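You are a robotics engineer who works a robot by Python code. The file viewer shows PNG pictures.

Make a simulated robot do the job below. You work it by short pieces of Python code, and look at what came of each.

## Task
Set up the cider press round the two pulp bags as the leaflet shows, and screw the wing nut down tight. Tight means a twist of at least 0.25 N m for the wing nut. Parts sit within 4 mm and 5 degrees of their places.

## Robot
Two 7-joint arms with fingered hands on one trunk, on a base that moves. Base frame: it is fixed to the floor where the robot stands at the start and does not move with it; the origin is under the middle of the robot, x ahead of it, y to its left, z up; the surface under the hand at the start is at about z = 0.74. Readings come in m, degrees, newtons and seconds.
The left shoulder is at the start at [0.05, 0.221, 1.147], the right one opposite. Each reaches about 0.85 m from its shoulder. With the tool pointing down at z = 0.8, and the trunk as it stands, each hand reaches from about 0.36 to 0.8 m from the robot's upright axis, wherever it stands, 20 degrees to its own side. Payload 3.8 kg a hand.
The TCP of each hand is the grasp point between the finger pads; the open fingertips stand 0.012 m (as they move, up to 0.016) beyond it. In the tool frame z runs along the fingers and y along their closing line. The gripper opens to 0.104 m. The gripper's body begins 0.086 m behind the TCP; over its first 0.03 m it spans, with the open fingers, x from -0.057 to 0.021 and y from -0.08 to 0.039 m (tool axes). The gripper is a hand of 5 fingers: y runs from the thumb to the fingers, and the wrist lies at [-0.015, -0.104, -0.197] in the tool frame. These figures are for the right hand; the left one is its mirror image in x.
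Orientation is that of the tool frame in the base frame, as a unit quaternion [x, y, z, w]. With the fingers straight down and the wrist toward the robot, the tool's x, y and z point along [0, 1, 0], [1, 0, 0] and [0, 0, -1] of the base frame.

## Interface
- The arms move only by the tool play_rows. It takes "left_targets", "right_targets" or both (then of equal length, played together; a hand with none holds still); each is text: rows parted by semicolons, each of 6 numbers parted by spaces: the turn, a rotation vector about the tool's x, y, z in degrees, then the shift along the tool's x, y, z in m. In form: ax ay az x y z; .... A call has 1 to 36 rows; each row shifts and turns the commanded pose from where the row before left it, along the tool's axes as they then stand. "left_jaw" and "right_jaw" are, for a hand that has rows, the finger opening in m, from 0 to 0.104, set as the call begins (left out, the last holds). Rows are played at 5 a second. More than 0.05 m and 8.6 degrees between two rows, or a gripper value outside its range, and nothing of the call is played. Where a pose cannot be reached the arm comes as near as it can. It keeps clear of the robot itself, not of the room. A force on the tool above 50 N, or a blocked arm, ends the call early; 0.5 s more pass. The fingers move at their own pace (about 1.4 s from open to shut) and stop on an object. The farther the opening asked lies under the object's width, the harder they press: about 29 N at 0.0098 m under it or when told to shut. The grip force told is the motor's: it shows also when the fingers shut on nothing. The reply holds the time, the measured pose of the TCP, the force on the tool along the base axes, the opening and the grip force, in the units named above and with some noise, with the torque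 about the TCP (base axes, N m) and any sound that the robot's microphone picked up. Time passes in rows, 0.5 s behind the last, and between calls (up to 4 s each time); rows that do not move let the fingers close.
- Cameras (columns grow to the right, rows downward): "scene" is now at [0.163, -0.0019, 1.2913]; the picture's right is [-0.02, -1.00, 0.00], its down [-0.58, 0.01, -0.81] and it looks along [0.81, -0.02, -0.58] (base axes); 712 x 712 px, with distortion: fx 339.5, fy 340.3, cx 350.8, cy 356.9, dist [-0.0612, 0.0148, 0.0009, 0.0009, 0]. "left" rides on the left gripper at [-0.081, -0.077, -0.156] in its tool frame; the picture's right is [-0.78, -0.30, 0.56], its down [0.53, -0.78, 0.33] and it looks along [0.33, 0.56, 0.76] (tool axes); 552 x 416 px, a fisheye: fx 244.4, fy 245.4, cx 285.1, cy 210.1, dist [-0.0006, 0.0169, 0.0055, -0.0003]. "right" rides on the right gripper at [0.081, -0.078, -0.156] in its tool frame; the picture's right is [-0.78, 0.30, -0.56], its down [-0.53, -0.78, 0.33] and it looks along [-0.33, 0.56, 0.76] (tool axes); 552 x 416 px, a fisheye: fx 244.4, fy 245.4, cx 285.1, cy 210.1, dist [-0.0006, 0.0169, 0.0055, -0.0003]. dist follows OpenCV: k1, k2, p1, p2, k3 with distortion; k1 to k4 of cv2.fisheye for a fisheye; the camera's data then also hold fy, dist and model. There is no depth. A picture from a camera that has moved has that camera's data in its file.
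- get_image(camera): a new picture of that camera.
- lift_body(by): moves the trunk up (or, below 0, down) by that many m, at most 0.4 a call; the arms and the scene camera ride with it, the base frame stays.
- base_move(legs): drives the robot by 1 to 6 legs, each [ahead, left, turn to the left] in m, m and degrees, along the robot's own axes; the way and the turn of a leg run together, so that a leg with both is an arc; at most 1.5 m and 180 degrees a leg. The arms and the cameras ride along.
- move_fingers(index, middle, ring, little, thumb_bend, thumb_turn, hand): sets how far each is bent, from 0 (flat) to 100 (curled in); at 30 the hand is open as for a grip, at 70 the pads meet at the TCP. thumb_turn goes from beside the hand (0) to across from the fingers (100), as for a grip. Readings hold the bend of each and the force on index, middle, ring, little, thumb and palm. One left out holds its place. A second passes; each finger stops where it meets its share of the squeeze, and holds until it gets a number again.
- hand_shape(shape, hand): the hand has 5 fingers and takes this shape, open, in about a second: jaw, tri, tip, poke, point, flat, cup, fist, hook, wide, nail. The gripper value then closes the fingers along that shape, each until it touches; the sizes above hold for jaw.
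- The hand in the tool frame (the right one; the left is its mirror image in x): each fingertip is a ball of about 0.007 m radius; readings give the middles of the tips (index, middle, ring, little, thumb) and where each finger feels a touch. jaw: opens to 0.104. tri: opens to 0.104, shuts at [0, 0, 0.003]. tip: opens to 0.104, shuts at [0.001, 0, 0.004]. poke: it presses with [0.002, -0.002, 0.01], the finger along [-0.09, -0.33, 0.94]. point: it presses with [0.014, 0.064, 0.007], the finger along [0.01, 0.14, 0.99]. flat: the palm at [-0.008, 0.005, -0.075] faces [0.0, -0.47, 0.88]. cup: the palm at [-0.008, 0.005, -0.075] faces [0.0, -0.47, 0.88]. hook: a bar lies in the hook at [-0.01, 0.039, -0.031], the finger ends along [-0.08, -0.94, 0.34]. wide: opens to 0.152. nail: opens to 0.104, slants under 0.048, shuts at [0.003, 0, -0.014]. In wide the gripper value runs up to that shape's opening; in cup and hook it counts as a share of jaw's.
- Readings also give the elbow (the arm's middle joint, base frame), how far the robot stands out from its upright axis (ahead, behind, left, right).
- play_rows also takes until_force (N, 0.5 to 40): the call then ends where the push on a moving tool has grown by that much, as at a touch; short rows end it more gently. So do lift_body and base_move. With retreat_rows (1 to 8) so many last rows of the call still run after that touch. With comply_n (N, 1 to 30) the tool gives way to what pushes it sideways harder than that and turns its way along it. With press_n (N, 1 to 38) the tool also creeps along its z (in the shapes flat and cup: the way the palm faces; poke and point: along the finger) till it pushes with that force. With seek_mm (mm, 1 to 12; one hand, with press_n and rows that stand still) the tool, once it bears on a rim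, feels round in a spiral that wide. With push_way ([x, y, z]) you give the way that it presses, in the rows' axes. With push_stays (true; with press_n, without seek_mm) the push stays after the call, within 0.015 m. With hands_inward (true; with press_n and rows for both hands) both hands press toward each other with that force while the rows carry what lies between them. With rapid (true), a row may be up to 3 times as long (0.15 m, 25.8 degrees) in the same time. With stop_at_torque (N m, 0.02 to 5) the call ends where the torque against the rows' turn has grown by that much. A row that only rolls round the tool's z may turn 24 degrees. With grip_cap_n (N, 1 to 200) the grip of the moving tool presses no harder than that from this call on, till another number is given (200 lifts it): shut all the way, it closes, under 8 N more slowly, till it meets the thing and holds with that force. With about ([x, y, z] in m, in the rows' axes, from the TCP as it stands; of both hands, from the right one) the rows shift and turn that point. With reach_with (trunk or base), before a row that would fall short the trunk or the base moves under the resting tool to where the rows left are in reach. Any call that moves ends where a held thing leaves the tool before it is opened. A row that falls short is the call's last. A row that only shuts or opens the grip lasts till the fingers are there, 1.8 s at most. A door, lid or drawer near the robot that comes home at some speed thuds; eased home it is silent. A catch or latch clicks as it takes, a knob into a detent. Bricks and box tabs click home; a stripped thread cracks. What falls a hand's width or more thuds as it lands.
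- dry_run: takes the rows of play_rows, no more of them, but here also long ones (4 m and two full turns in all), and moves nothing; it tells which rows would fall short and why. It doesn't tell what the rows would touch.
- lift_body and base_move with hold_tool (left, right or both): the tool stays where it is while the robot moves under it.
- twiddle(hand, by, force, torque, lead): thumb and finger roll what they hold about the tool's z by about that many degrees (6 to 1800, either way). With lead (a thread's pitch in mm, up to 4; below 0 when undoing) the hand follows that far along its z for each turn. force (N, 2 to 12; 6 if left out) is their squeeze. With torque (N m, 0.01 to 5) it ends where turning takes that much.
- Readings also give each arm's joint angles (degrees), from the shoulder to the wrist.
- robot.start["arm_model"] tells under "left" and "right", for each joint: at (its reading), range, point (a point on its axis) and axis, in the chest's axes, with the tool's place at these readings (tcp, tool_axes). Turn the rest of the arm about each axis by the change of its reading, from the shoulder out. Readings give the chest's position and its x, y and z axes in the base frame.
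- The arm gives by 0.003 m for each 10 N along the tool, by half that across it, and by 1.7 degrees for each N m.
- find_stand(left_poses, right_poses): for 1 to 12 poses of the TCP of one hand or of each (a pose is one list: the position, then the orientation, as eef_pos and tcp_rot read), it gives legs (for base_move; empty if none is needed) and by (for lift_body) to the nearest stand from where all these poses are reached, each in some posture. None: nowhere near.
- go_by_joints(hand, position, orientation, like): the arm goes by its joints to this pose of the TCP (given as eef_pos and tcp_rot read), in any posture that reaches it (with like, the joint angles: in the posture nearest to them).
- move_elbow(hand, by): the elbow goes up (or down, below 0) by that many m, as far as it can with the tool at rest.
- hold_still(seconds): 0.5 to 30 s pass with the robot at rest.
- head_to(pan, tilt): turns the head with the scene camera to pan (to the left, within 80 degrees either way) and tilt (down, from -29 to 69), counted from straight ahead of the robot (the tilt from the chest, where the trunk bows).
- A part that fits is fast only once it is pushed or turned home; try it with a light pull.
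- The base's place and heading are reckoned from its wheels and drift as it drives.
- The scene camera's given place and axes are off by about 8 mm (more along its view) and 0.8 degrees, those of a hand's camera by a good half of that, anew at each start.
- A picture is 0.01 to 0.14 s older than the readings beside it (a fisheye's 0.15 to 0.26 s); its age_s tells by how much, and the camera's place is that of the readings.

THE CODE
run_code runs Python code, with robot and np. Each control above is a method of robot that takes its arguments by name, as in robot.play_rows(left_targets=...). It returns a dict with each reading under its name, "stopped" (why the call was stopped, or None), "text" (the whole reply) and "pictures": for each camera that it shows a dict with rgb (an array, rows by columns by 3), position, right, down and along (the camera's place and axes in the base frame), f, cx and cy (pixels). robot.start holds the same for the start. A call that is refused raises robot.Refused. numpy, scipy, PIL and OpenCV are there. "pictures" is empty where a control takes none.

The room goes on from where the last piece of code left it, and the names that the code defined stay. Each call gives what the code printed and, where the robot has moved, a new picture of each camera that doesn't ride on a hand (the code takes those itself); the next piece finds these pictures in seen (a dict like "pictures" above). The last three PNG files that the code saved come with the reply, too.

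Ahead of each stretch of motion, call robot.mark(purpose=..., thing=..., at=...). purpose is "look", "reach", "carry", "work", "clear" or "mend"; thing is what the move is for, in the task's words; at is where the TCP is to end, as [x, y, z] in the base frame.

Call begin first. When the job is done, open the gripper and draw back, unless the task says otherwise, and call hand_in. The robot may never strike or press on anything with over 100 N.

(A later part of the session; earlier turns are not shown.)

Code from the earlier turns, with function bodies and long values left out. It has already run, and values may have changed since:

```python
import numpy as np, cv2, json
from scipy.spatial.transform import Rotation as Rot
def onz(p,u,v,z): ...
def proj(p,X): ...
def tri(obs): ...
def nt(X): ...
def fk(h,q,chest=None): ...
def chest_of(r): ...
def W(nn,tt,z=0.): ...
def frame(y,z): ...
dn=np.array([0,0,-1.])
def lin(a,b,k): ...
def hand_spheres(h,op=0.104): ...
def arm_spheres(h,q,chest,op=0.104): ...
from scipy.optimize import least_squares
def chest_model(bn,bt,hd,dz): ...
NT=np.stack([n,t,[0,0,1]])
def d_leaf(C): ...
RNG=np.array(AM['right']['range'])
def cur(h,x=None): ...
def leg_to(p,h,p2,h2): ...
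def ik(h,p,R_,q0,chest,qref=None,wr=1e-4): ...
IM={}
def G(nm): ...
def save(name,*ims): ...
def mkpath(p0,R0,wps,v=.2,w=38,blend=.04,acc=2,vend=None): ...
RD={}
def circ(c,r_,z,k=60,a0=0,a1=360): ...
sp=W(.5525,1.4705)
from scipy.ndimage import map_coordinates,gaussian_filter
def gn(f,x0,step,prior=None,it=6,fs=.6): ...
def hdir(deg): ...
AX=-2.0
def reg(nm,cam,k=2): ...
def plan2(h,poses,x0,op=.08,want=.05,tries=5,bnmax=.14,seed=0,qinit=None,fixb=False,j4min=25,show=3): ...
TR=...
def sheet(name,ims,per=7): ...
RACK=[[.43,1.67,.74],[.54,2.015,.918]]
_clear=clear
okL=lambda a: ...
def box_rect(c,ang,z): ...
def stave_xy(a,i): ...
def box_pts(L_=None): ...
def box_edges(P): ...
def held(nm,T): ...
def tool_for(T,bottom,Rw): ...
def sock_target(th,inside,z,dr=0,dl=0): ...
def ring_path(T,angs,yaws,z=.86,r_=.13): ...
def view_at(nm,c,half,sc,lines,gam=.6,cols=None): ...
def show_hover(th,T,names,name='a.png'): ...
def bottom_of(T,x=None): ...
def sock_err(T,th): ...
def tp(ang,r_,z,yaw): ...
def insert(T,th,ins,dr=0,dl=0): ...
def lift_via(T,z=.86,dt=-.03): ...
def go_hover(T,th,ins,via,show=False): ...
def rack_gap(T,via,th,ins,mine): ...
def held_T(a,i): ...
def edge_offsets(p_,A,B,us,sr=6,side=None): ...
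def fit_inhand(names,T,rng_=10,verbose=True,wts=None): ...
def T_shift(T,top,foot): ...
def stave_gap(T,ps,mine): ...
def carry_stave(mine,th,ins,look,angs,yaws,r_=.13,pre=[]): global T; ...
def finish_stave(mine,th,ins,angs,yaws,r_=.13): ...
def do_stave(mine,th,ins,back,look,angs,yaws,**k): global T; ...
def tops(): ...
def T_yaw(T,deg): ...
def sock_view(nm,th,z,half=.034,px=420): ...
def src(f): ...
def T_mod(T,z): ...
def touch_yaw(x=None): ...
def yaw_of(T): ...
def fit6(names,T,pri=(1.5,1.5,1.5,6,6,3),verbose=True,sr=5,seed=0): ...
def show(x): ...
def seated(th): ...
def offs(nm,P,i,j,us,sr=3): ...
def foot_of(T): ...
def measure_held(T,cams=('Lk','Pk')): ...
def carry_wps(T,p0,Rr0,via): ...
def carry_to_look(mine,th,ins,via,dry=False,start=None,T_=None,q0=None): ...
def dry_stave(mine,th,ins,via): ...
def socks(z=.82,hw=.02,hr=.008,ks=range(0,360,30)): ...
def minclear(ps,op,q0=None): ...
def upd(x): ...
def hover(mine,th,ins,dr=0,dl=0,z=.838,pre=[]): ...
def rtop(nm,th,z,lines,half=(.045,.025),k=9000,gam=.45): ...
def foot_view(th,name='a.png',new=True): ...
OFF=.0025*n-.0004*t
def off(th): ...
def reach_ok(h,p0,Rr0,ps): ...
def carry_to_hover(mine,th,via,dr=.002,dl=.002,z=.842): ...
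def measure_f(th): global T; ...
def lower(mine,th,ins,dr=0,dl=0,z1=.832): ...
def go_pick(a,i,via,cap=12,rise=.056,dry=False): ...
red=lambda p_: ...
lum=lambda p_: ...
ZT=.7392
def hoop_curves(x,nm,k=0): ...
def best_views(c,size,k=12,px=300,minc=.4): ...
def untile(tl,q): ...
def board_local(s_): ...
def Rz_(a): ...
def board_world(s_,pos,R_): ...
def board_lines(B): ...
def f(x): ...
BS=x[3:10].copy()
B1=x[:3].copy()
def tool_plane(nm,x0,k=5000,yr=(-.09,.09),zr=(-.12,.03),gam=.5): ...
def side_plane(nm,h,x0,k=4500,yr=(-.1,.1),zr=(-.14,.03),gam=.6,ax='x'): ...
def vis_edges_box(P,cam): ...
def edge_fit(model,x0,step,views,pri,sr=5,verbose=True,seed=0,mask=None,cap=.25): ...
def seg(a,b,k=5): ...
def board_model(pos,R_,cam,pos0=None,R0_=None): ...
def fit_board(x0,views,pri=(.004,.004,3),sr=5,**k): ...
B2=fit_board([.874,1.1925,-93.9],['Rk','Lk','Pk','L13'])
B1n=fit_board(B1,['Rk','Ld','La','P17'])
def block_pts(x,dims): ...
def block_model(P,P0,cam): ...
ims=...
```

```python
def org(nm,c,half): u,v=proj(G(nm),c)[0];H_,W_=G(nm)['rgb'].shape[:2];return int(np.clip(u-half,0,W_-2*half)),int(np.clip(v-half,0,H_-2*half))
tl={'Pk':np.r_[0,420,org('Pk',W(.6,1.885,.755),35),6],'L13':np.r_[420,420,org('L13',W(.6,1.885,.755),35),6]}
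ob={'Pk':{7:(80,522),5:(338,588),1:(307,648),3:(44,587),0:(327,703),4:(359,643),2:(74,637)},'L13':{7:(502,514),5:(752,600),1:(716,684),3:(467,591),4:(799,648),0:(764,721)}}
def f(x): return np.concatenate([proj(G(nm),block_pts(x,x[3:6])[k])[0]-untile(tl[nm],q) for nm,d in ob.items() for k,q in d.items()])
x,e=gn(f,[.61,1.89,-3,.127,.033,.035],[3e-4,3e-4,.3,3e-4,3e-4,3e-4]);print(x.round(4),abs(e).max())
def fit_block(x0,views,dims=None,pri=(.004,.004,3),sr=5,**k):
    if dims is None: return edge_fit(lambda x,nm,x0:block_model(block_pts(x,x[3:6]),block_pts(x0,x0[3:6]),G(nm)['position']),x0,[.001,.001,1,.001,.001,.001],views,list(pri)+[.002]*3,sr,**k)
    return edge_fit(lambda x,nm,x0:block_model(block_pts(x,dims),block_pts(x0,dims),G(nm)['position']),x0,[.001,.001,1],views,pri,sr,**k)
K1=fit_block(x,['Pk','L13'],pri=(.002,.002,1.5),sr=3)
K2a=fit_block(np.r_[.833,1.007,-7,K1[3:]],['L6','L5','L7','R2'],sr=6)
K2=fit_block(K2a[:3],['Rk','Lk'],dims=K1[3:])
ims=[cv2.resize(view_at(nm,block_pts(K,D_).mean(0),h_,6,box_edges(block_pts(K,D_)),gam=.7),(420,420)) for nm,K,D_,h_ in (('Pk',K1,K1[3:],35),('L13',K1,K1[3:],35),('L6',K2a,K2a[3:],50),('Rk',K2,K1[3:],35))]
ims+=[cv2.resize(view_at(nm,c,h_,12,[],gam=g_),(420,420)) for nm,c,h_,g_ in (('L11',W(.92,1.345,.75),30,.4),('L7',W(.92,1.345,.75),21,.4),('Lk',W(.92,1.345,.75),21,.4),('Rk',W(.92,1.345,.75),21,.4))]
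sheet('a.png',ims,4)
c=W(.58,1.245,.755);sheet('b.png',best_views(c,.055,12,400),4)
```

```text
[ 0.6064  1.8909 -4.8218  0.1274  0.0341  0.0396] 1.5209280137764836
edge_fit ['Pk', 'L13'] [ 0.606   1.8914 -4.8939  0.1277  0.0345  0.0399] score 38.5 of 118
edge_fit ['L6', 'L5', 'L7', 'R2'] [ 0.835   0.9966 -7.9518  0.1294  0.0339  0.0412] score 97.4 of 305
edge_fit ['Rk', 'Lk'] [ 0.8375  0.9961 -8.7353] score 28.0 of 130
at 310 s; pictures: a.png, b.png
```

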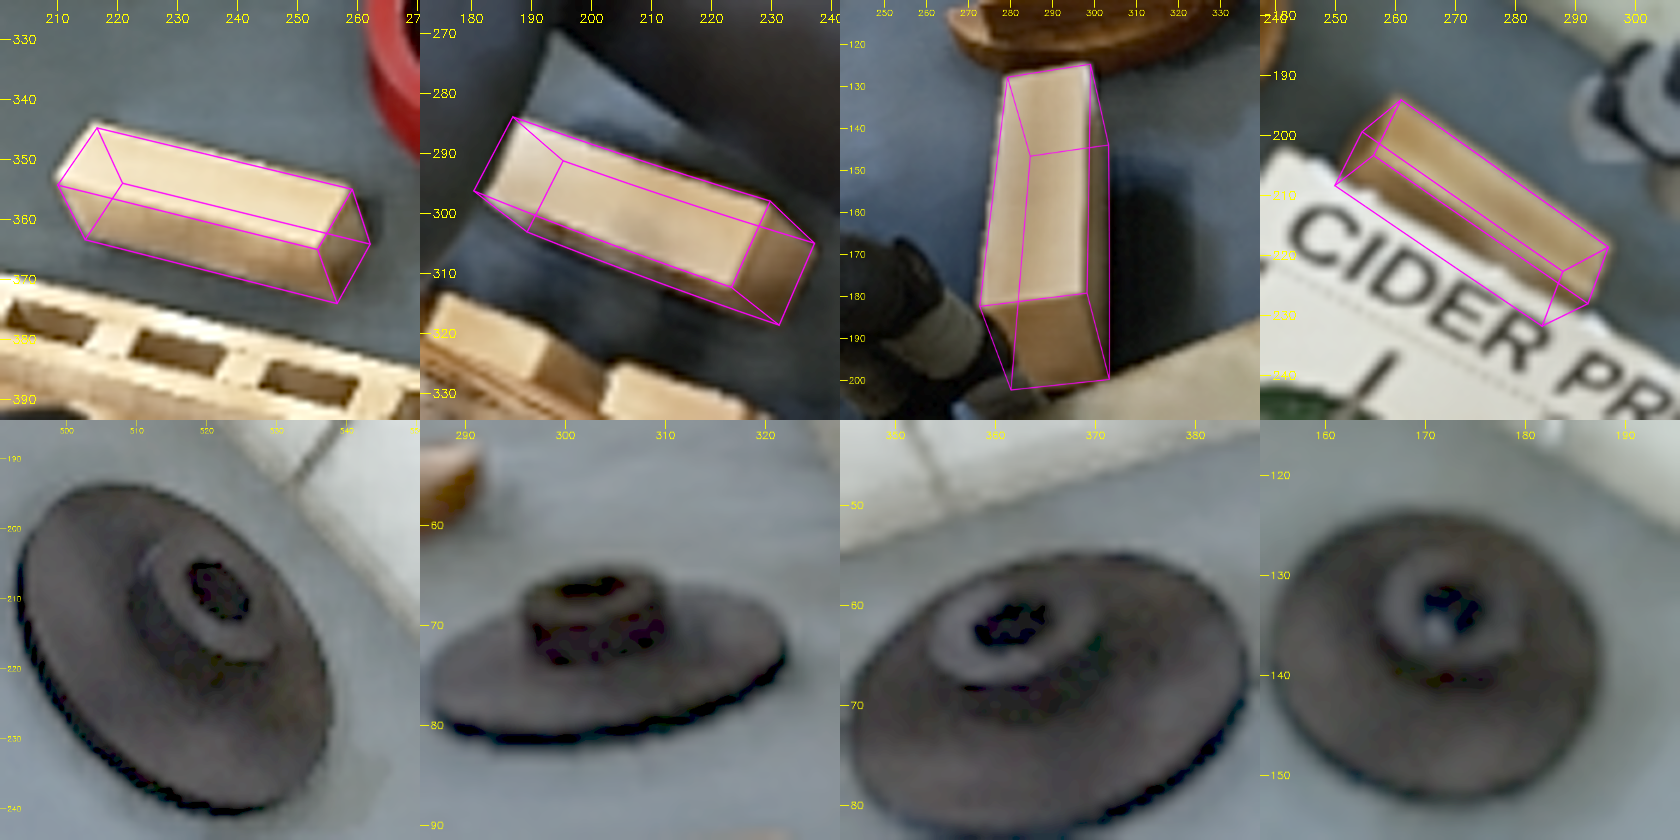

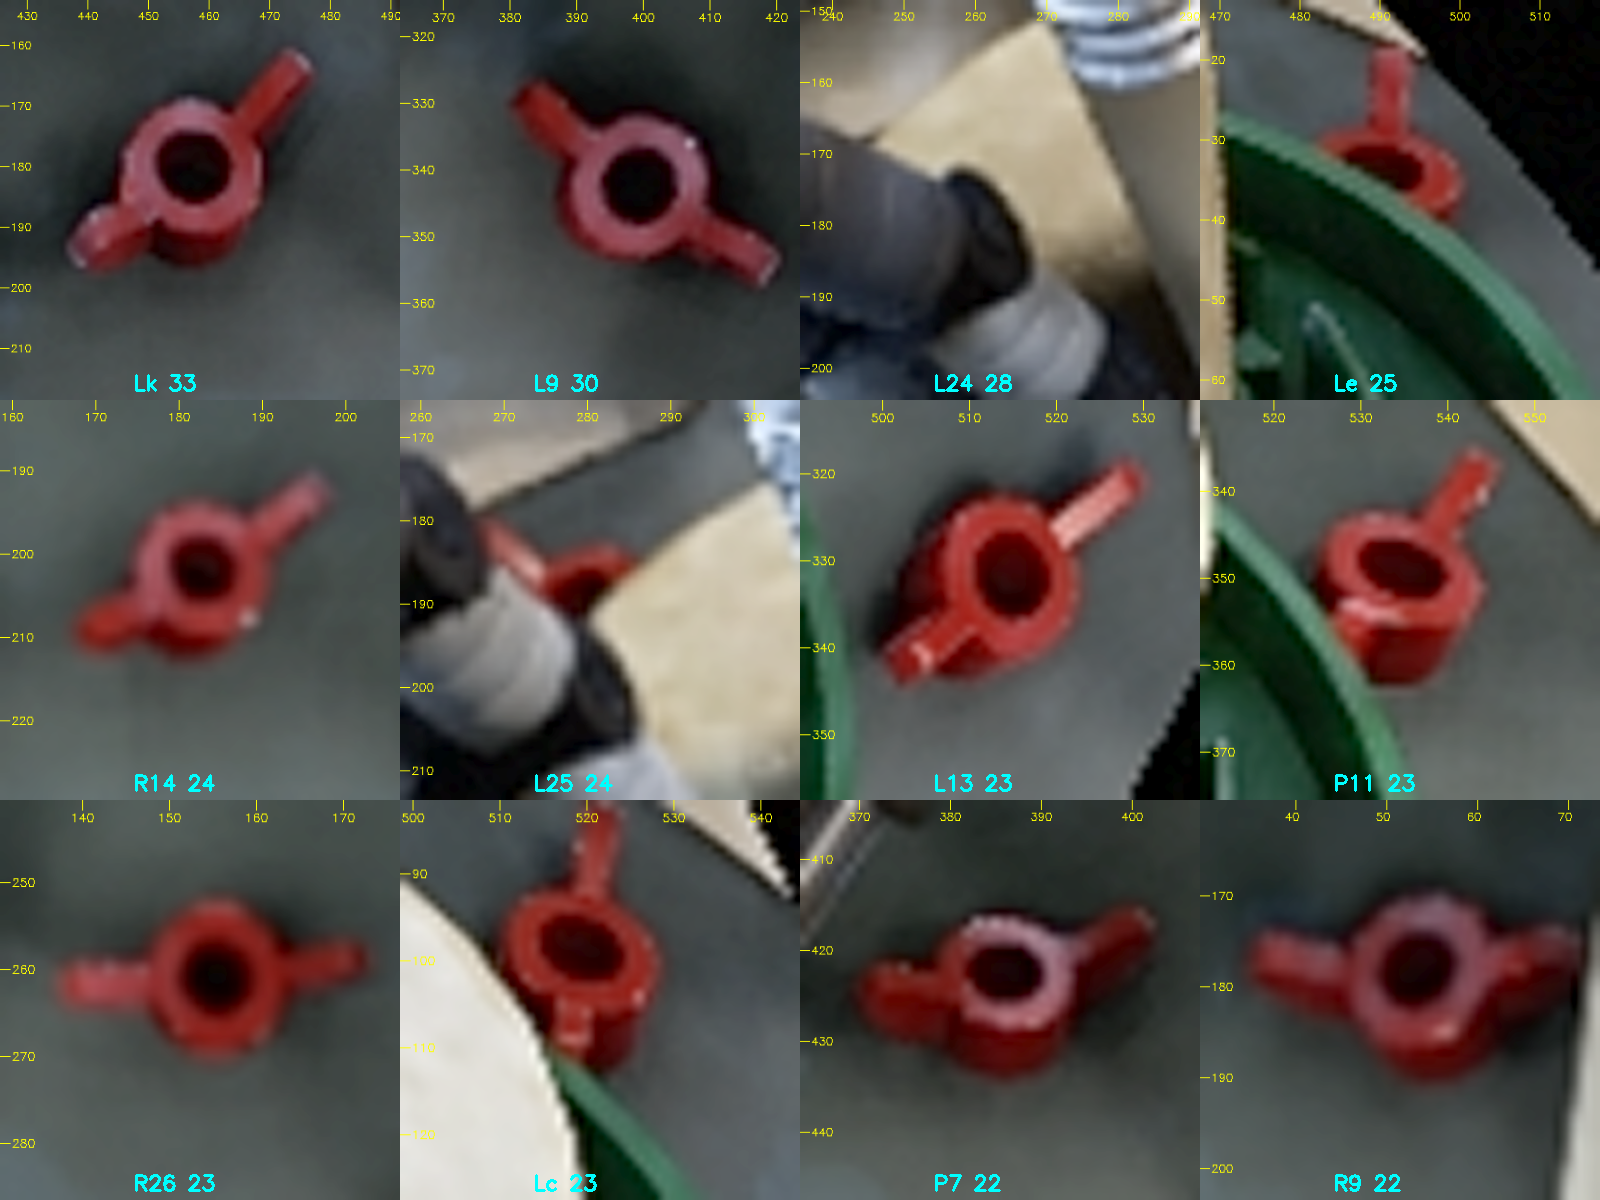

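```python
KD=np.array([.128,.034,.040])
def az_of(c,nm): d=nt(G(nm)['position']-c);return np.degrees(np.arctan2(d[1],d[0]))
def plate_model(x,nm,x0,zb=None):
    zb=ZT if zb is None else zb;c=W(x[0],x[1]);az=az_of(W(x0[0],x0[1]),nm);R,h,rh,H_,ro=x[2:7]
    return [(circ(c,R,zb+h,25,az+90,az+270),1.),(circ(c,R,zb,25,az-90,az+90),1.),(circ(c,R,zb+h,15,az-60,az+60),.6),(circ(c,rh,zb+H_,21),1.5),(circ(c,ro,zb+H_,13),1.5),(circ(c,rh,zb+h,9,az-70,az+70),.7)]
for nm,uv in (('Lk',(361.5,62)),('Rk',(172.3,133.3)),('L11',(521.5,209))): print(nt(onz(G(nm),*uv,ZT+.028)))
X_,_=tri([(G('Lk'),361.5,62),(G('Rk'),172.3,133.3),(G('L11'),521.5,209),(G('L7'),302.5,66.3)]);print(nt(X_),_)
PL=edge_fit(plate_model,np.r_[nt(X_)[:2],.048,.006,.019,X_[2]-ZT,.01],[.001]*7,['Lk','Rk','L11','P12','Pk'],[.003,.003,.003,.002,.002,.003,.002],sr=4)
def plate_lines(x,zb=None):
    zb=ZT if zb is None else zb;c=W(x[0],x[1]);R,h,rh,H_,ro=x[2:7];return [circ(c,R,zb),circ(c,R,zb+h),circ(c,rh,zb+h),circ(c,rh,zb+H_),circ(c,ro,zb+H_)]
ims=[cv2.resize(view_at(nm,W(*PL[:2],.75),h_,12,plate_lines(PL),gam=.4),(420,420)) for nm,h_ in (('L11',30),('L7',21),('Lk',23),('Rk',21))]
X_,_=tri([(G('Lk'),457.5,180),(G('L9'),399.5,342),(G('R26'),155.5,261),(G('Lc'),519,99),(G('P11'),534.5,349)]);print(nt(X_),_)
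w1,_=tri([(G('Lk'),475,162.5),(G('R26'),172,259),(G('P11'),544,336.5),(G('L13'),529,320)]);w2,_2=tri([(G('Lk'),438.5,194.5),(G('R26'),138,262),(G('L13'),501.5,342.5),(G('Lc'),518.5,108)]);print(nt(w1),_,nt(w2),_2)
def nut_model(x,nm,x0): c=W(x[0],x[1]);az=az_of(W(x0[0],x0[1]),nm);return [(circ(c,x[2],ZT+x[3],25),1.),(circ(c,x[4],ZT+x[3],17),1.),(circ(c,x[2],ZT,9,az-50,az+50),1.)]
NU=edge_fit(nut_model,np.r_[nt(X_)[:2],.018,X_[2]-ZT,.0095],[.001]*5,['Lk','L9','R26','Pk'],[.002]*5,sr=3)
ims+=[cv2.resize(view_at(nm,W(*NU[:2],.76),h_,12,[a for a,_ in nut_model(NU,nm,NU)]+[[w1],[w2]],gam=.6,cols=[(0,255,255)]*5),(420,420)) for nm,h_ in (('Lk',28),('L9',26),('Ld',26),('Pk',20))]
sheet('a.png',ims,4)
```

```text
[0.9095 1.3531 0.7672]
[0.9125 1.3553 0.7672]
[0.9109 1.3518 0.7672]
[0.9122 1.3534 0.7658] [0.0005659218294933723, 0.0022064694619732266, 0.0015627687762342051, 0.0008748135427683992]
edge_fit ['Lk', 'Rk', 'L11', 'P12', 'Pk'] [0.9138 1.3523 0.0498 0.0076 0.0199 0.0267 0.0101] score 138.4 of 510
[0.5875 1.2468 0.7636] [0.001027829073249275, 0.0005369367048756428, 0.00041485084826243883, 0.003560439858115246, 0.0022999831571170557]
[0.6046 1.214  0.7711] [0.0008227395649567364, 0.0005358256940524602, 0.0010006442784882032, 0.00041601151097916906] [0.567  1.2837 0.7783] [0.0026632127724214197, 0.0016548570822167538, 0.005985871941910356, 0.006469850774578238]
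edge_fit ['Lk', 'L9', 'R26', 'Pk'] [0.5868 1.2475 0.0176 0.024  0.0097] score 52.5 of 192
at 310 s; pictures: a.png
```

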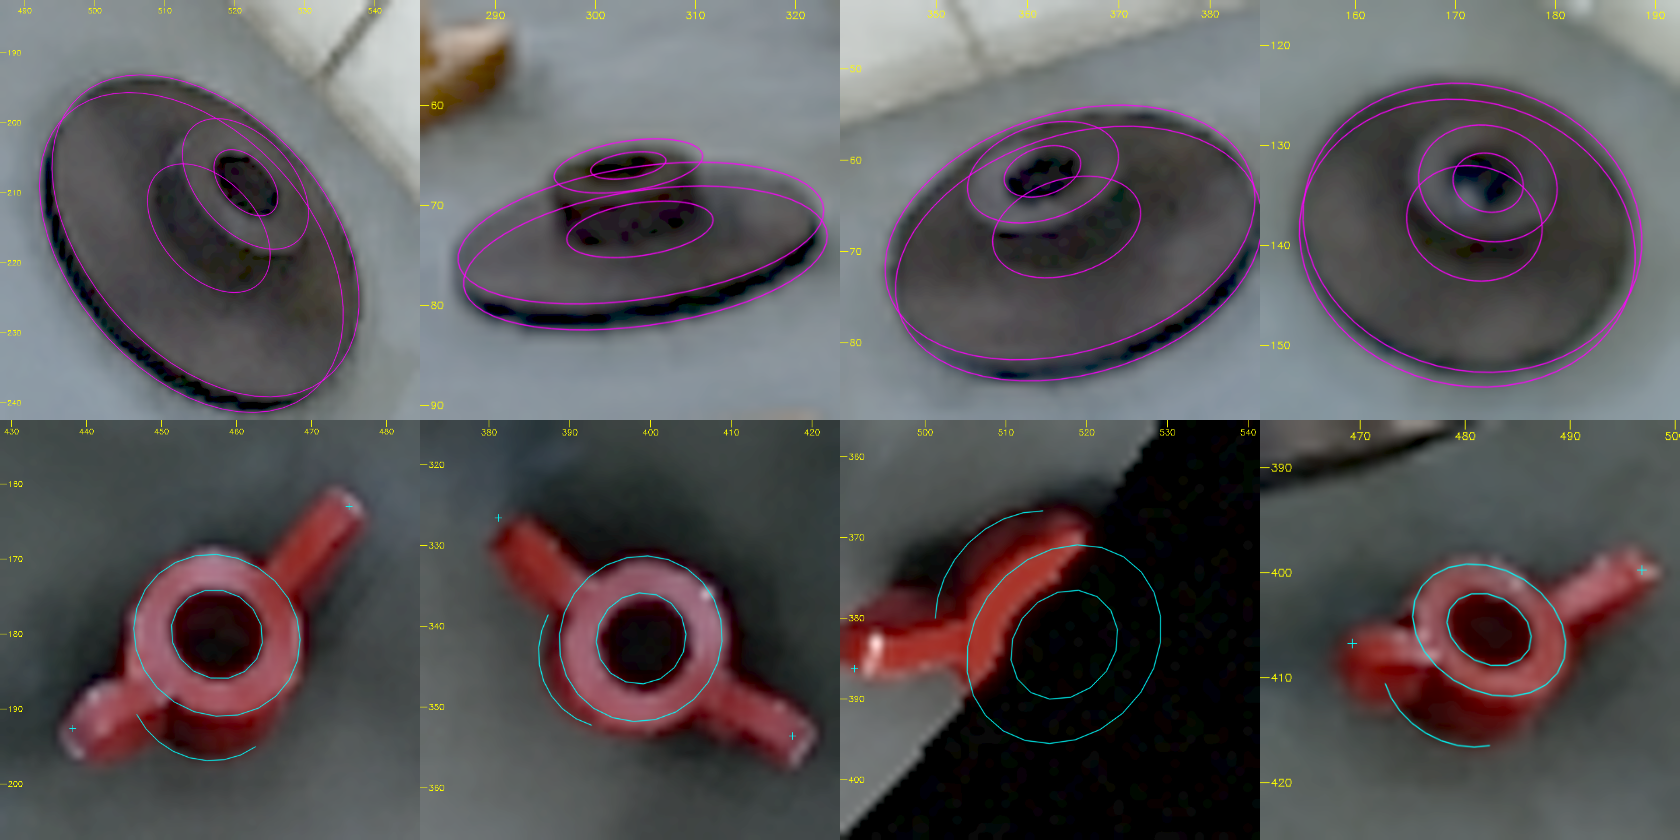

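```python
def fine_hand(h,w,shape='tri'):
    """spheres of the hand at opening w (drawn for the left hand)"""
    S=[];d=(w-.014)/2
    def chain(P,Rr,k=4):
        for a,b,ra,rb_ in zip(P[:-1],P[1:],Rr[:-1],Rr[1:]):
            for u in np.arange(k)/k: S.append((np.array(a)*(1-u)+np.array(b)*u,ra*(1-u)+rb_*u))
        S.append((np.array(P[-1]),Rr[-1]))
    def finger(xt,xm,zt=.004,dy=0): chain([[xt,w/2+.006+dy,zt],[xt*.75+xm*.25,.024+d*.85+dy*.8,zt-.014],[xt*.3+xm*.7,.028+d*.45+dy*.4,zt*.5-.041],[xm,.028,-.076]],[.007,.008,.0095,.012])
    if shape=='tri':
        finger(-.008,-.014);finger(.009,.006)
        chain([[.025,-.006,-.058],[.026,-.008,-.041],[.028,.018,-.038],[.026,.028,-.076]],[.007,.008,.0095,.012]);chain([[.036,-.007,-.063],[.04,-.006,-.047],[.044,.018,-.044],[.046,.024,-.08]],[.007,.008,.0095,.012])
    else: finger(-.006,-.014);finger(.011,.006);finger(.028,.026,0);finger(.043,.046,-.014,.002)
    chain([[0,-w/2-.006,.003],[0,-.018-d*.8,-.019],[-.001,-.026-d*.45,-.048],[-.002,-.029-d*.2,-.066],[0,-.035,-.09]],[.007,.009,.013,.018,.018])
    for x_ in (-.008,.008,.025,.042): chain([[x_,.02,-.081],[x_*.8+.003,-.035,-.112]],[.015,.017])
    for u in (.085,.06,.03): S.append((np.array([.015,-.104,-.197])+np.array([0,.6,.8])*u,.036))
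    S+=[(np.array([-.085,-.082,-.163]),.025),(np.array([-.05,-.08,-.155]),.015)]
    C=np.array([c for c,_ in S]);return C*[1 if h=='left' else -1,1,1],np.array([r_ for _,r_ in S])
def press_clear(C,Rr,zfloor=.934):
    """C in the press frame (origin on the spindle axis): clearance to hoop/staves and to the spindle"""
    r_=np.hypot(C[:,0],C[:,1]);z=C[:,2]
    def rz(r0,r1,z1): return np.hypot(np.maximum(0,np.maximum(r0-r_,r_-r1)),np.maximum(0,z-z1))
    return np.minimum(rz(.081,.106,.979),rz(.0843,.101,.983))-Rr,rz(-1,.009,1.054)-Rr,z-zfloor-Rr
def grip_R(inside,roll,pitch):
    """left hand in the board's frame (x to the arc, y along the cleat, z up); roll>0 leans the wrist to the little finger's side"""
    R_=frame([-1 if inside=='f' else 1,0,0],[0,0,-1]);return R_@Rot.from_euler('y',-roll,degrees=True).as_matrix()@Rot.from_euler('x',pitch,degrees=True).as_matrix()
for ins in ('f','thumb'):
  for roll in (-20,-10,0,10,15,20,25):
    out=[]
    for s_ in (0,.01,.02,.03):
        best=None
        for pitch in range(-25,26,5):
            R_=grip_R(ins,roll,pitch);xs=grip_R(ins,0,0)[:,0]*(1 if roll>=0 else -1);p_=np.array([.0444,0,.956-.005])+xs*s_
            C,Rr=fine_hand('left',.030);a,b,c=press_clear(C@R_.T+p_,Rr);m=min(a.min(),b.min())
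            if best is None or m>best[0]: best=(m,pitch)
        out.append('%5.1f(%3d)'%(best[0]*1e3,best[1]))
    print(ins,roll,out)
print(grip_R('f',20,0).round(2),grip_R('f',0,10).round(2))
```

```text
f -20 [' -4.5(  0)', ' -3.9(  0)', ' -6.7(  0)', ' -6.9( 10)']
f -10 [' -4.0( -5)', ' -4.4(  0)', ' -4.1(  0)', ' -7.3(  0)']
f 0 [' -3.6( -5)', ' -4.1( -5)', ' -3.6(  0)', ' -1.8( 25)']
f 10 [' -3.9( -5)', ' -4.8(  0)', ' -1.4(  5)', ' -7.0(  0)']
f 15 [' -4.3( -5)', ' -3.3(  0)', ' -3.7( 15)', ' -9.5(  0)']
f 20 [' -4.8( -5)', ' -4.4(  5)', ' -6.2( 20)', ' -9.5(  0)']
f 25 [' -4.8(  0)', ' -5.5( 10)', '-10.1(  0)', '-10.1(  5)']
thumb -20 [' -7.0(  0)', ' -7.9( -5)', ' -8.3(-15)', ' -8.4(-25)']
thumb -10 [' -8.3(  5)', ' -7.7(  0)', ' -9.1(  0)', ' -9.1( -5)']
thumb 0 [' -9.1( 10)', ' -8.0(  5)', ' -7.6( -5)', ' -5.1(-25)']
thumb 10 [' -7.5(  5)', ' -6.3( -5)', ' -2.3(-25)', ' -7.0(-25)']
thumb 15 [' -7.6(  0)', ' -4.5(-20)', ' -7.0(-25)', ' -8.4(-20)']
thumb 20 [' -8.3(-10)', ' -7.4(-25)', ' -9.5(-25)', ' -9.5(-25)']
thumb 25 [' -6.8(-15)', ' -9.7(-20)', ' -9.5( -5)', ' -9.5(-25)']
[[ 0.   -1.    0.  ]
 [-0.94  0.    0.34]
 [-0.34  0.   -0.94]] [[ 0.   -0.98  0.17]
 [-1.    0.    0.  ]
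 [ 0.   -0.17 -0.98]]
at 310 s; pictures: none, as the robot has not moved
```

```python
def sph_lines(nm,C,Rr,every=2):
    o=G(nm)['position'];L_=[]
    for c,r_ in list(zip(C,Rr))[::every]:
        d=(c-o)/np.linalg.norm(c-o);a=np.cross(d,[0,0,1.]);a/=np.linalg.norm(a);b=np.cross(d,a);th=np.linspace(0,2*np.pi,20);L_.append(c+r_*(np.outer(np.cos(th),a)+np.outer(np.sin(th),b)))
    return L_
def hand_view(nm,h,w,half,sc,shape='tri',sel=slice(None),gam=.55,dz=-.04):
    pt,Rt=cur(h,RD[nm]);C,Rr=fine_hand(h,w,shape);C=C@Rt.T+pt
    return view_at(nm,pt+Rt@[0,0,dz],half,sc,sph_lines(nm,C[sel],Rr[sel]),gam=gam),view_at(nm,pt+Rt@[0,0,dz],half,sc,[],gam=gam)
a,b=hand_view('P19','left',.014,45,6,sel=slice(0,-2));c,d=hand_view('P18','left',.014,45,6,sel=slice(0,-2));e,f_=hand_view('Lc','left',.014,90,3,sel=slice(0,69),dz=-.025)
sheet('a.png',[a,c,e,b,d,f_],3)
```

```text
at 310 s; pictures: a.png
```

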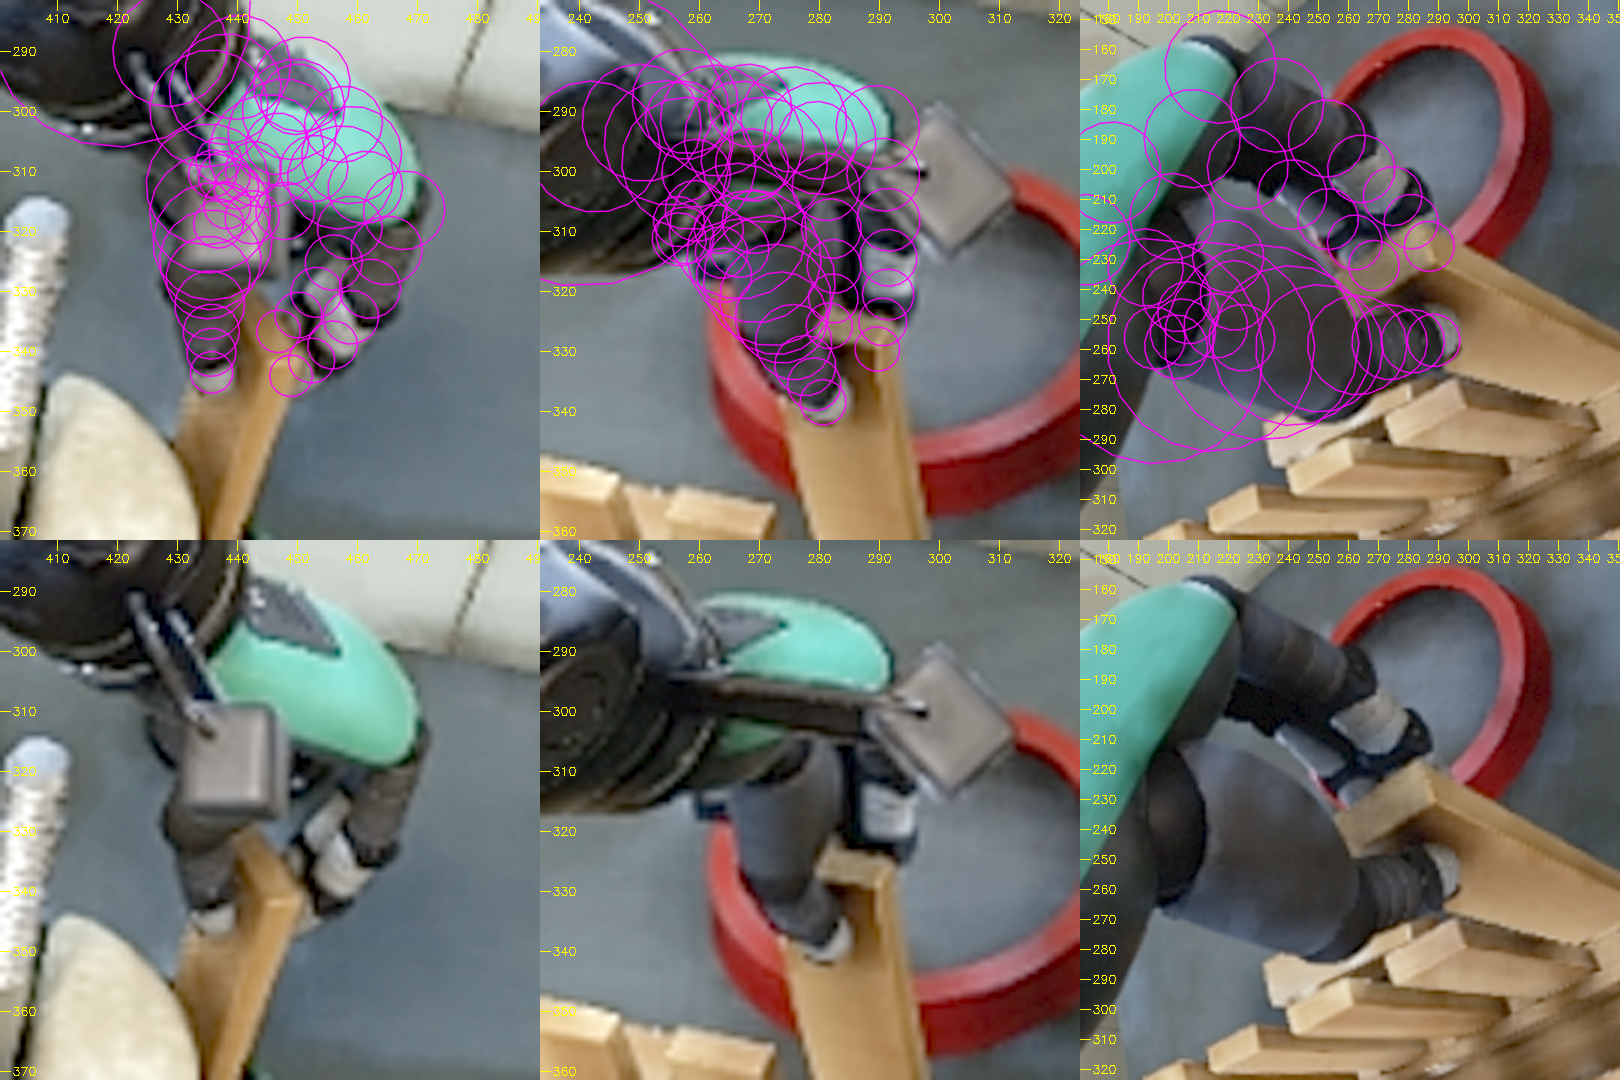

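```python
from scipy.optimize import differential_evolution
_fh=fine_hand;FH={}
def fine_hand(h,w,shape='tri'):
    k=(h,round(w,4),shape)
    if k not in FH:
        C,Rr=_fh(h,w,shape);sx=1 if h=='left' else -1;C=C.copy();u=np.clip((-C[:13,2]-.039)/.037,0,1);C[:13,1]-=.003*u;C[:13,0]+=.002*u*sx;FH[k]=(C,Rr)
    return FH[k]
def board_clear(ins,s_,roll,pitch,up=0,w=.028,dx=0,dep=.004,detail=False):
    R_=grip_R(ins,roll,pitch);p_=np.array([.0444+dx,0,.956-dep+up])+grip_R(ins,0,0)[:,0]*s_;C,Rr=fine_hand('left',w);a,b,c=press_clear(C@R_.T+p_,Rr)
    if detail: print('ring',(a.min()*1e3).round(1),C[a.argmin()].round(3),'spindle',(b.min()*1e3).round(1),C[b.argmin()].round(3))
    return min(a.min(),b.min())
for ins in ('f','thumb'):
    for up in (0,.005,.01,.02):
        for smax,pmax in ((.012,12),(.025,12),(.03,25)):
            o=differential_evolution(lambda x:-board_clear(ins,*x[:3],up,dx=x[3]),[(-smax,smax),(-25,25),(-pmax,pmax),(-.0015,.0015)],seed=0,maxiter=40,popsize=12,tol=1e-3,polish=False)
            print(ins,up,smax,o.x.round(4),round(-o.fun*1e3,1),end=' | ');board_clear(ins,*o.x[:3],up,dx=o.x[3],detail=True)
```

```text
f 0 0.012 [ 0.0023  0.5721 -0.636   0.0015] -0.6 | ring -0.6 [-0.    -0.026 -0.034] spindle -0.6 [-0.012  0.031 -0.039]
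f 0 0.025 [ 0.0249  6.6573  5.8933 -0.0015] 0.2 | ring 0.2 [ 0.044  0.018 -0.044] spindle 0.2 [-0.012  0.031 -0.039]
f 0 0.03 [ 0.0285  3.28    8.4548 -0.0014] 0.8 | ring 0.8 [ 0.044  0.018 -0.044] spindle 0.8 [-0.012  0.025 -0.076]
f 0.005 0.012 [-0.0002  3.9441 -4.9381 -0.0006] 0.2 | ring 0.2 [-0.    -0.025 -0.026] spindle 0.2 [ 0.007  0.031 -0.039]
f 0.005 0.025 [ 0.025   8.7505  5.8    -0.0014] 1.5 | ring 1.5 [-0.    -0.025 -0.026] spindle 1.5 [-0.012  0.031 -0.039]
f 0.005 0.03 [ 0.03    4.2123 11.5388 -0.0015] 2.2 | ring 2.2 [ 0.044  0.018 -0.044] spindle 2.2 [-0.012  0.031 -0.039]
f 0.01 0.012 [ 0.0012  2.013  -3.8201  0.0014] 1.3 | ring 1.3 [-0.    -0.025 -0.026] spindle 1.3 [ 0.007  0.031 -0.039]
f 0.01 0.025 [ 0.0249 11.4728  7.3573 -0.0015] 2.6 | ring 2.6 [ 0.    -0.024 -0.019] spindle 2.6 [-0.012  0.031 -0.039]
f 0.01 0.03 [ 0.03    6.7895 14.3025 -0.0015] 3.1 | ring 3.1 [ 0.    -0.023 -0.013] spindle 3.1 [-0.012  0.031 -0.039]
f 0.02 0.012 [  0.0005   0.5014 -10.5039   0.0008] 2.7 | ring 2.7 [ 0.    -0.023 -0.013] spindle 2.7 [-0.01  0.03 -0.01]
f 0.02 0.025 [ 0.0249 17.6287  9.4217 -0.0012] 4.1 | ring 4.2 [ 0.    -0.022 -0.008] spindle 4.1 [-0.01  0.03 -0.01]
f 0.02 0.03 [ 0.0264 16.8437 11.9551 -0.0015] 4.6 | ring 4.6 [ 0.    -0.021 -0.002] spindle 4.6 [-0.01   0.03  -0.017]
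thumb 0 0.012 [  0.0065 -24.6169  -1.296   -0.0015] -3.3 | ring -3.2 [-0.012  0.031 -0.032] spindle -3.3 [ 0.038 -0.021 -0.104]
thumb 0 0.025 [  0.0164  10.2311 -11.9908  -0.0015] -2.3 | ring -2.3 [ 0.044  0.018 -0.044] spindle -2.2 [-0.002 -0.03  -0.066]
thumb 0 0.03 [  0.0193   8.6001 -24.9677  -0.0015] 0.4 | ring 0.4 [ 0.008  0.03  -0.01 ] spindle 0.4 [-0.002 -0.03  -0.066]
thumb 0.005 0.012 [  0.0024 -23.5854  -3.1964  -0.0015] -2.0 | ring -2.0 [-0.011  0.031 -0.024] spindle -2.0 [-0.001 -0.028 -0.041]
thumb 0.005 0.025 [  0.0128  14.633  -11.9994  -0.0015] -1.4 | ring -1.4 [ 0.008  0.03  -0.01 ] spindle -1.4 [-0.002 -0.03  -0.066]
thumb 0.005 0.03 [  0.0168  13.1743 -24.9815  -0.0015] 0.8 | ring 0.8 [ 0.008  0.03  -0.01 ] spindle 0.8 [-0.001 -0.028 -0.041]
thumb 0.01 0.012 [ -0.0014 -24.8501  -7.1046  -0.0015] -0.8 | ring -0.8 [-0.01   0.03  -0.017] spindle -0.8 [-0.    -0.026 -0.034]
thumb 0.01 0.025 [ -0.0017 -24.8704  -7.3895  -0.0015] -0.8 | ring -0.8 [-0.01   0.03  -0.017] spindle -0.8 [ 0.038 -0.021 -0.104]
thumb 0.01 0.03 [  0.0172  12.4789 -24.8318  -0.0015] 0.9 | ring 0.9 [ 0.008  0.03  -0.01 ] spindle 0.9 [-0.001 -0.028 -0.041]
thumb 0.02 0.012 [ -0.0117 -14.4107 -11.9707  -0.0015] 1.0 | ring 1.0 [-0.01  0.03 -0.01] spindle 1.0 [-0.002 -0.03  -0.057]
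thumb 0.02 0.025 [  0.0095  20.3291 -11.9109  -0.0015] 0.9 | ring 0.9 [ 0.008  0.03  -0.01 ] spindle 0.9 [-0.002 -0.03  -0.062]
thumb 0.02 0.03 [  0.016   22.0915 -24.9352  -0.0015] 3.2 | ring 3.2 [ 0.009  0.025 -0.003] spindle 3.2 [-0.    -0.026 -0.034]
at 310 s; pictures: none, as the robot has not moved
```

```python
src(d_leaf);print(RACK);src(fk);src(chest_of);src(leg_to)
RACK=(RACK[0],[RACK[1][0],RACK[1][1],.795])
sp=sp+OFF*.8;OFF=OFF*.2;print(nt(sp))
def clear(C,Rr):
    a=list(_clear(C,Rr));Xn=C@NT.T;a[1]=1.042+.043*(Xn[:,1]-1.85)-Xn[:,0]-Rr;S_=nt(sp)
    bk=np.hypot(np.maximum(0,np.hypot(Xn[:,0]-S_[0],Xn[:,1]-S_[1])-.106),np.maximum(0,Xn[:,2]-.983))-Rr;a[3]=a[3].copy();a[3][:20]=np.minimum(a[3][:20],bk[:20]);return a
def yawR(yaw,pitch=0,roll=0):
    """fingers down; y along hdir(yaw); pitch>0 leans the wrist back to the thumb's side; roll>0 leans the wrist to tool +x"""
    return frame(hdir(yaw),dn)@Rot.from_euler('y',-roll,degrees=True).as_matrix()@Rot.from_euler('x',-pitch,degrees=True).as_matrix()
print((NT@yawR(0,20)).round(2),(NT@yawR(0,0,20)).round(2))
HC=W(.760,1.7675);S0=sp*[1,1,0]
def hoop_pose(c,ztop,yaw,pitch=20): return c*[1,1,0]-hdir(yaw)*.0945+[0,0,ztop-.008],yawR(yaw,pitch)
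def cleat(B): return W(B[0],B[1])+hdir(B[2])*.0444
b1pick=(cleat(B1n)+[0,0,ZT+.035],yawR(B1n[2]+180));b2pick=(cleat(B2)+[0,0,ZT+.035],yawR(B2[2]+180))
bL=(S0+hdir(AX+90)*.0444+[0,0,.952],yawR(AX-90));bR=(S0+hdir(AX-90)*.0444+[0,0,.952],yawR(AX+90))
upz=lambda a,d:(a[0]+[0,0,d],a[1])
k1pick=(W(K1[0],K1[1],ZT+.032),yawR(K1[2]))
import time;t0=time.time()
res=plan2('left',[b1pick,bL,upz(bL,.13),k1pick],[.11,1.4,-35,.1],op=.04,bnmax=.11,tries=4,show=4);print(time.time()-t0)
```

```text
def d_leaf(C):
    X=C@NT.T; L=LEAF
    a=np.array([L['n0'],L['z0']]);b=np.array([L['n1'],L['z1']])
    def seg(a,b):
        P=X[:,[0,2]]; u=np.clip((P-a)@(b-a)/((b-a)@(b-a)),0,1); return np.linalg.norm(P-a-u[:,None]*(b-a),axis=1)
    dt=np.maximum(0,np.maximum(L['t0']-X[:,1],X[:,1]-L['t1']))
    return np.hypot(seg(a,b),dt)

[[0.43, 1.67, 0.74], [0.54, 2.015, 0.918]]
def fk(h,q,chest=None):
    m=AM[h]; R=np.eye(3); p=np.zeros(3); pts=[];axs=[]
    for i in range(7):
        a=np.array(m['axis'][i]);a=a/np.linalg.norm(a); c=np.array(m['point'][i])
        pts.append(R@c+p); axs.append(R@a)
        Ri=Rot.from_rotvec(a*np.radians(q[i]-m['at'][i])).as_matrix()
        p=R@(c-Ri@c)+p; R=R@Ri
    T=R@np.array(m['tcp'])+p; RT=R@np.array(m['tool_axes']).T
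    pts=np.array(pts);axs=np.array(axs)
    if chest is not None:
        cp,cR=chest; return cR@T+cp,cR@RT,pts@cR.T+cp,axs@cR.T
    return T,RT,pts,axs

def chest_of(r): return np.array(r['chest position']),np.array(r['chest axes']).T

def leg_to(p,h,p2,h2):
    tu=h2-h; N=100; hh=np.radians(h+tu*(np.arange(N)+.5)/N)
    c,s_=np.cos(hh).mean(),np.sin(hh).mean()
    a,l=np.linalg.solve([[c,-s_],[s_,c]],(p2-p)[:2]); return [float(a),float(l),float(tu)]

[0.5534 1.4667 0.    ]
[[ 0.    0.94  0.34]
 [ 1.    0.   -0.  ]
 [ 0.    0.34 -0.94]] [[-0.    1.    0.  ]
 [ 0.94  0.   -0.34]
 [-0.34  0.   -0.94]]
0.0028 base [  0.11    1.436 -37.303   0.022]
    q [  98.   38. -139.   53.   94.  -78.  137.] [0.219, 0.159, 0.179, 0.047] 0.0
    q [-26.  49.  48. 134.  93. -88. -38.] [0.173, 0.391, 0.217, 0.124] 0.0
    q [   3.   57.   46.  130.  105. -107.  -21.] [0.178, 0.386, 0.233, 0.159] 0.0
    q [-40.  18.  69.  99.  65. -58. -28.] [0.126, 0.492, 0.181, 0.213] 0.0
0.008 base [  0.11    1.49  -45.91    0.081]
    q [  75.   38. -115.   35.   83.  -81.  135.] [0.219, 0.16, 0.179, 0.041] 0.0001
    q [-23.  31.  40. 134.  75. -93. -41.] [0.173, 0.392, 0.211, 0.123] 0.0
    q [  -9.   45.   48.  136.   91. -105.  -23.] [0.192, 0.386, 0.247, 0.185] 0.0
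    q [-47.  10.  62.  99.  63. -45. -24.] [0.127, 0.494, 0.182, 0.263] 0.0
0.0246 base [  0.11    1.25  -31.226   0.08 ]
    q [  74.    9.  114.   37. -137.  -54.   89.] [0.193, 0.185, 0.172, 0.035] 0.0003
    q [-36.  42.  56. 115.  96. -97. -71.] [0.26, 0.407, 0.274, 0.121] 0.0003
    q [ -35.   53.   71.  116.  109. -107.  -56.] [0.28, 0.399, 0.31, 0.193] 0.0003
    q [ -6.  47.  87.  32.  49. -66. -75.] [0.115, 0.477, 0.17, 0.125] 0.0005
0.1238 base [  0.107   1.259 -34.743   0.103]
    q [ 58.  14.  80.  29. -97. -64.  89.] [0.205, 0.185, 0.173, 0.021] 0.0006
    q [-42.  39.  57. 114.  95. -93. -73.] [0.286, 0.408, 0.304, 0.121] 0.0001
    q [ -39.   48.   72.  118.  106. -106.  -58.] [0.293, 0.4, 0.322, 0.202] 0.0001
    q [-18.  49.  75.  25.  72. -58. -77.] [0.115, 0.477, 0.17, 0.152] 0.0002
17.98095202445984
at 310 s; pictures: none, as the robot has not moved
```

```python
def ik2(h,p_,R_,q0,ch,op=.03,want=.04,wq=1e-3):
    """continuation IK that also keeps the links off the room and the joints off their ends"""
    q0=np.array(q0,float);mid=RNG.mean(1);hw=(RNG[:,1]-RNG[:,0])/2
    def f(q):
        C,Rr,T_,RT=arm_spheres(h,q,ch,op);cl=clear(C,Rr)
        return np.r_[(T_-p_)*100,Rot.from_matrix(RT@R_.T).as_rotvec()*30,(q-q0)*wq,np.maximum(0,abs(q-mid)-(hw-15))*3e-3,np.maximum(0,want-cl[0][:17])*2,np.maximum(0,want-cl[3][:17])*2]
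    o=least_squares(f,np.clip(q0,RNG[:,0]+2.1,RNG[:,1]-2.1),bounds=(RNG[:,0]+2,RNG[:,1]-2),x_scale=30,max_nfev=30)
    return o.x,float(np.linalg.norm(o.fun[:6]))/100
def trace(h,wps,st,q0,op=.03,tag='',v=.3,w=70,show=True,ikf=None):
    ch=chest_model(*st);ikf=ik if ikf is None else ikf;q,e=ikf(h,*wps[0],np.array(q0,float),ch);ps=[wps[0]]+mkpath(*wps[0],wps[1:],v,w,acc=0);Q=[];mn=np.ones(4)*9;em=0
    for p_,R_ in ps:
        q,e=ikf(h,p_,R_,q,ch);C,Rr,_,_=arm_spheres(h,q,ch,op);mn=np.minimum(mn,[c[:20].min() for c in clear(C,Rr)]);Q.append(q);em=max(em,e)
    Q=np.array(Q);mg=np.minimum(Q-RNG[:,0],RNG[:,1]-Q).min(0)
    if show: print(tag,st,'err',round(em,4),'clr',mn.round(3),'q0',Q[0].round(),'q1',Q[-1].round(),'margin',mg.min().round(),mg.argmin()+1)
    return Q,em,mn
def b1_path(roll):
    a=(b1pick[0],yawR(B1n[2]+180,0,roll));b=(bL[0],yawR(AX-90,0,roll))
    return [a,upz(a,.1),(W(.74,1.6,1.03),yawR(30,0,roll)),(W(.62,1.6,1.045),yawR(-40,0,roll)),upz(b,.09),b]
for roll in (0,15):
    for st in ([.11,1.45,-10,.1],[.11,1.45,-25,.1],[.11,1.40,-40,.1],[.11,1.3,-25,.1],[.11,1.3,-40,.15],[.11,1.35,-40,0],[.11,1.35,-25,0]):
        trace('left',b1_path(roll),st,[60,25,-30,50,-10,-90,90],tag=str(roll),ikf=ik2)
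```

```text
0 [0.11, 1.45, -10, 0.1] err 0.0882 clr [ 0.227  0.226  0.153 -0.007] q0 [ 67.  -5. -74.  11.  32. -75. 120.] q1 [ 59.  58. -66. 107.  97. -61. -44.] margin 9.0 4
0 [0.11, 1.45, -25, 0.1] err 0.0443 clr [0.214 0.185 0.139 0.007] q0 [ 65.   8. -53.  11.  18. -79. 119.] q1 [ 50.  84. -63. 120. 104. -48. -44.] margin 9.0 4
0 [0.11, 1.4, -40, 0.1] err 0.0 clr [0.214 0.162 0.123 0.025] q0 [ 65.  38. -96.  31.  66. -79. 127.] q1 [  96.  121. -111.  128.  108.  -52.  -58.] margin 11.0 2
0 [0.11, 1.3, -25, 0.1] err 0.0165 clr [ 0.212  0.172  0.129 -0.008] q0 [ 61.  19. -37.  11.   7. -74. 108.] q1 [ 73. 105. -91. 115. 124. -54. -76.] margin 9.0 4
0 [0.11, 1.3, -40, 0.15] err 0.0079 clr [0.212 0.169 0.127 0.019] q0 [ 48.  32. -27.  11.   8. -69. 111.] q1 [ 19. 121. -75. 116.  -3.  33.  56.] margin 6.0 2
0 [0.11, 1.35, -40, 0] err 0.0003 clr [0.212 0.164 0.123 0.004] q0 [ 54.  64. -57.  70.  46. -99. 127.] q1 [ 122.  137. -100.  131.  112.  -86.  -55.] margin 7.0 6
0 [0.11, 1.35, -25, 0] err 0.0001 clr [0.213 0.165 0.123 0.009] q0 [ 82.  39. -93.  49.  57. -92. 125.] q1 [ 116.  109. -104.  126.  116.  -72.  -53.] margin 13.0 6
15 [0.11, 1.45, -10, 0.1] err 0.173 clr [ 0.219  0.168  0.135 -0.02 ] q0 [ 64.  -6. -66.  11.  16. -68. 131.] q1 [  79.    1.  113.    4.  -74. -102.  -86.] margin 2.0 4
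15 [0.11, 1.45, -25, 0.1] err 0.0126 clr [ 0.205  0.214  0.12  -0.008] q0 [ 61.   6. -43.  11.   1. -72. 131.] q1 [ 56.  77. -68. 107. 116. -61. -46.] margin 9.0 4
15 [0.11, 1.4, -40, 0.1] err 0.0 clr [0.21  0.21  0.115 0.004] q0 [ 53.  50. -76.  56.  41. -81. 148.] q1 [  87.  110. -105.  117.  124.  -59.  -59.] margin 13.0 2
15 [0.11, 1.3, -25, 0.1] err 0.0001 clr [ 0.206  0.214  0.115 -0.007] q0 [ 60.  36. -82.  40.  40. -72. 136.] q1 [  89.   96. -105.  103.  128.  -69.  -69.] margin 32.0 6
15 [0.11, 1.3, -40, 0.15] err 0.0001 clr [0.21  0.209 0.115 0.018] q0 [  57.   51. -105.   45.   60.  -60.  148.] q1 [  93.  116. -119.  105.  125.  -65.  -77.] margin 11.0 2
15 [0.11, 1.35, -40, 0] err 0.0001 clr [ 0.186  0.212  0.115 -0.021] q0 [ 31.  66. -35.  85.  33. -96. 139.] q1 [ 117.  127. -102.  121.  120.  -89.  -50.] margin 9.0 2
15 [0.11, 1.35, -25, 0] err 0.0003 clr [ 0.207  0.213  0.115 -0.017] q0 [ 71.  48. -79.  69.  40. -91. 140.] q1 [107.  99. -99. 115. 126. -78. -51.] margin 17.0 6
at 310 s; pictures: none, as the robot has not moved
```

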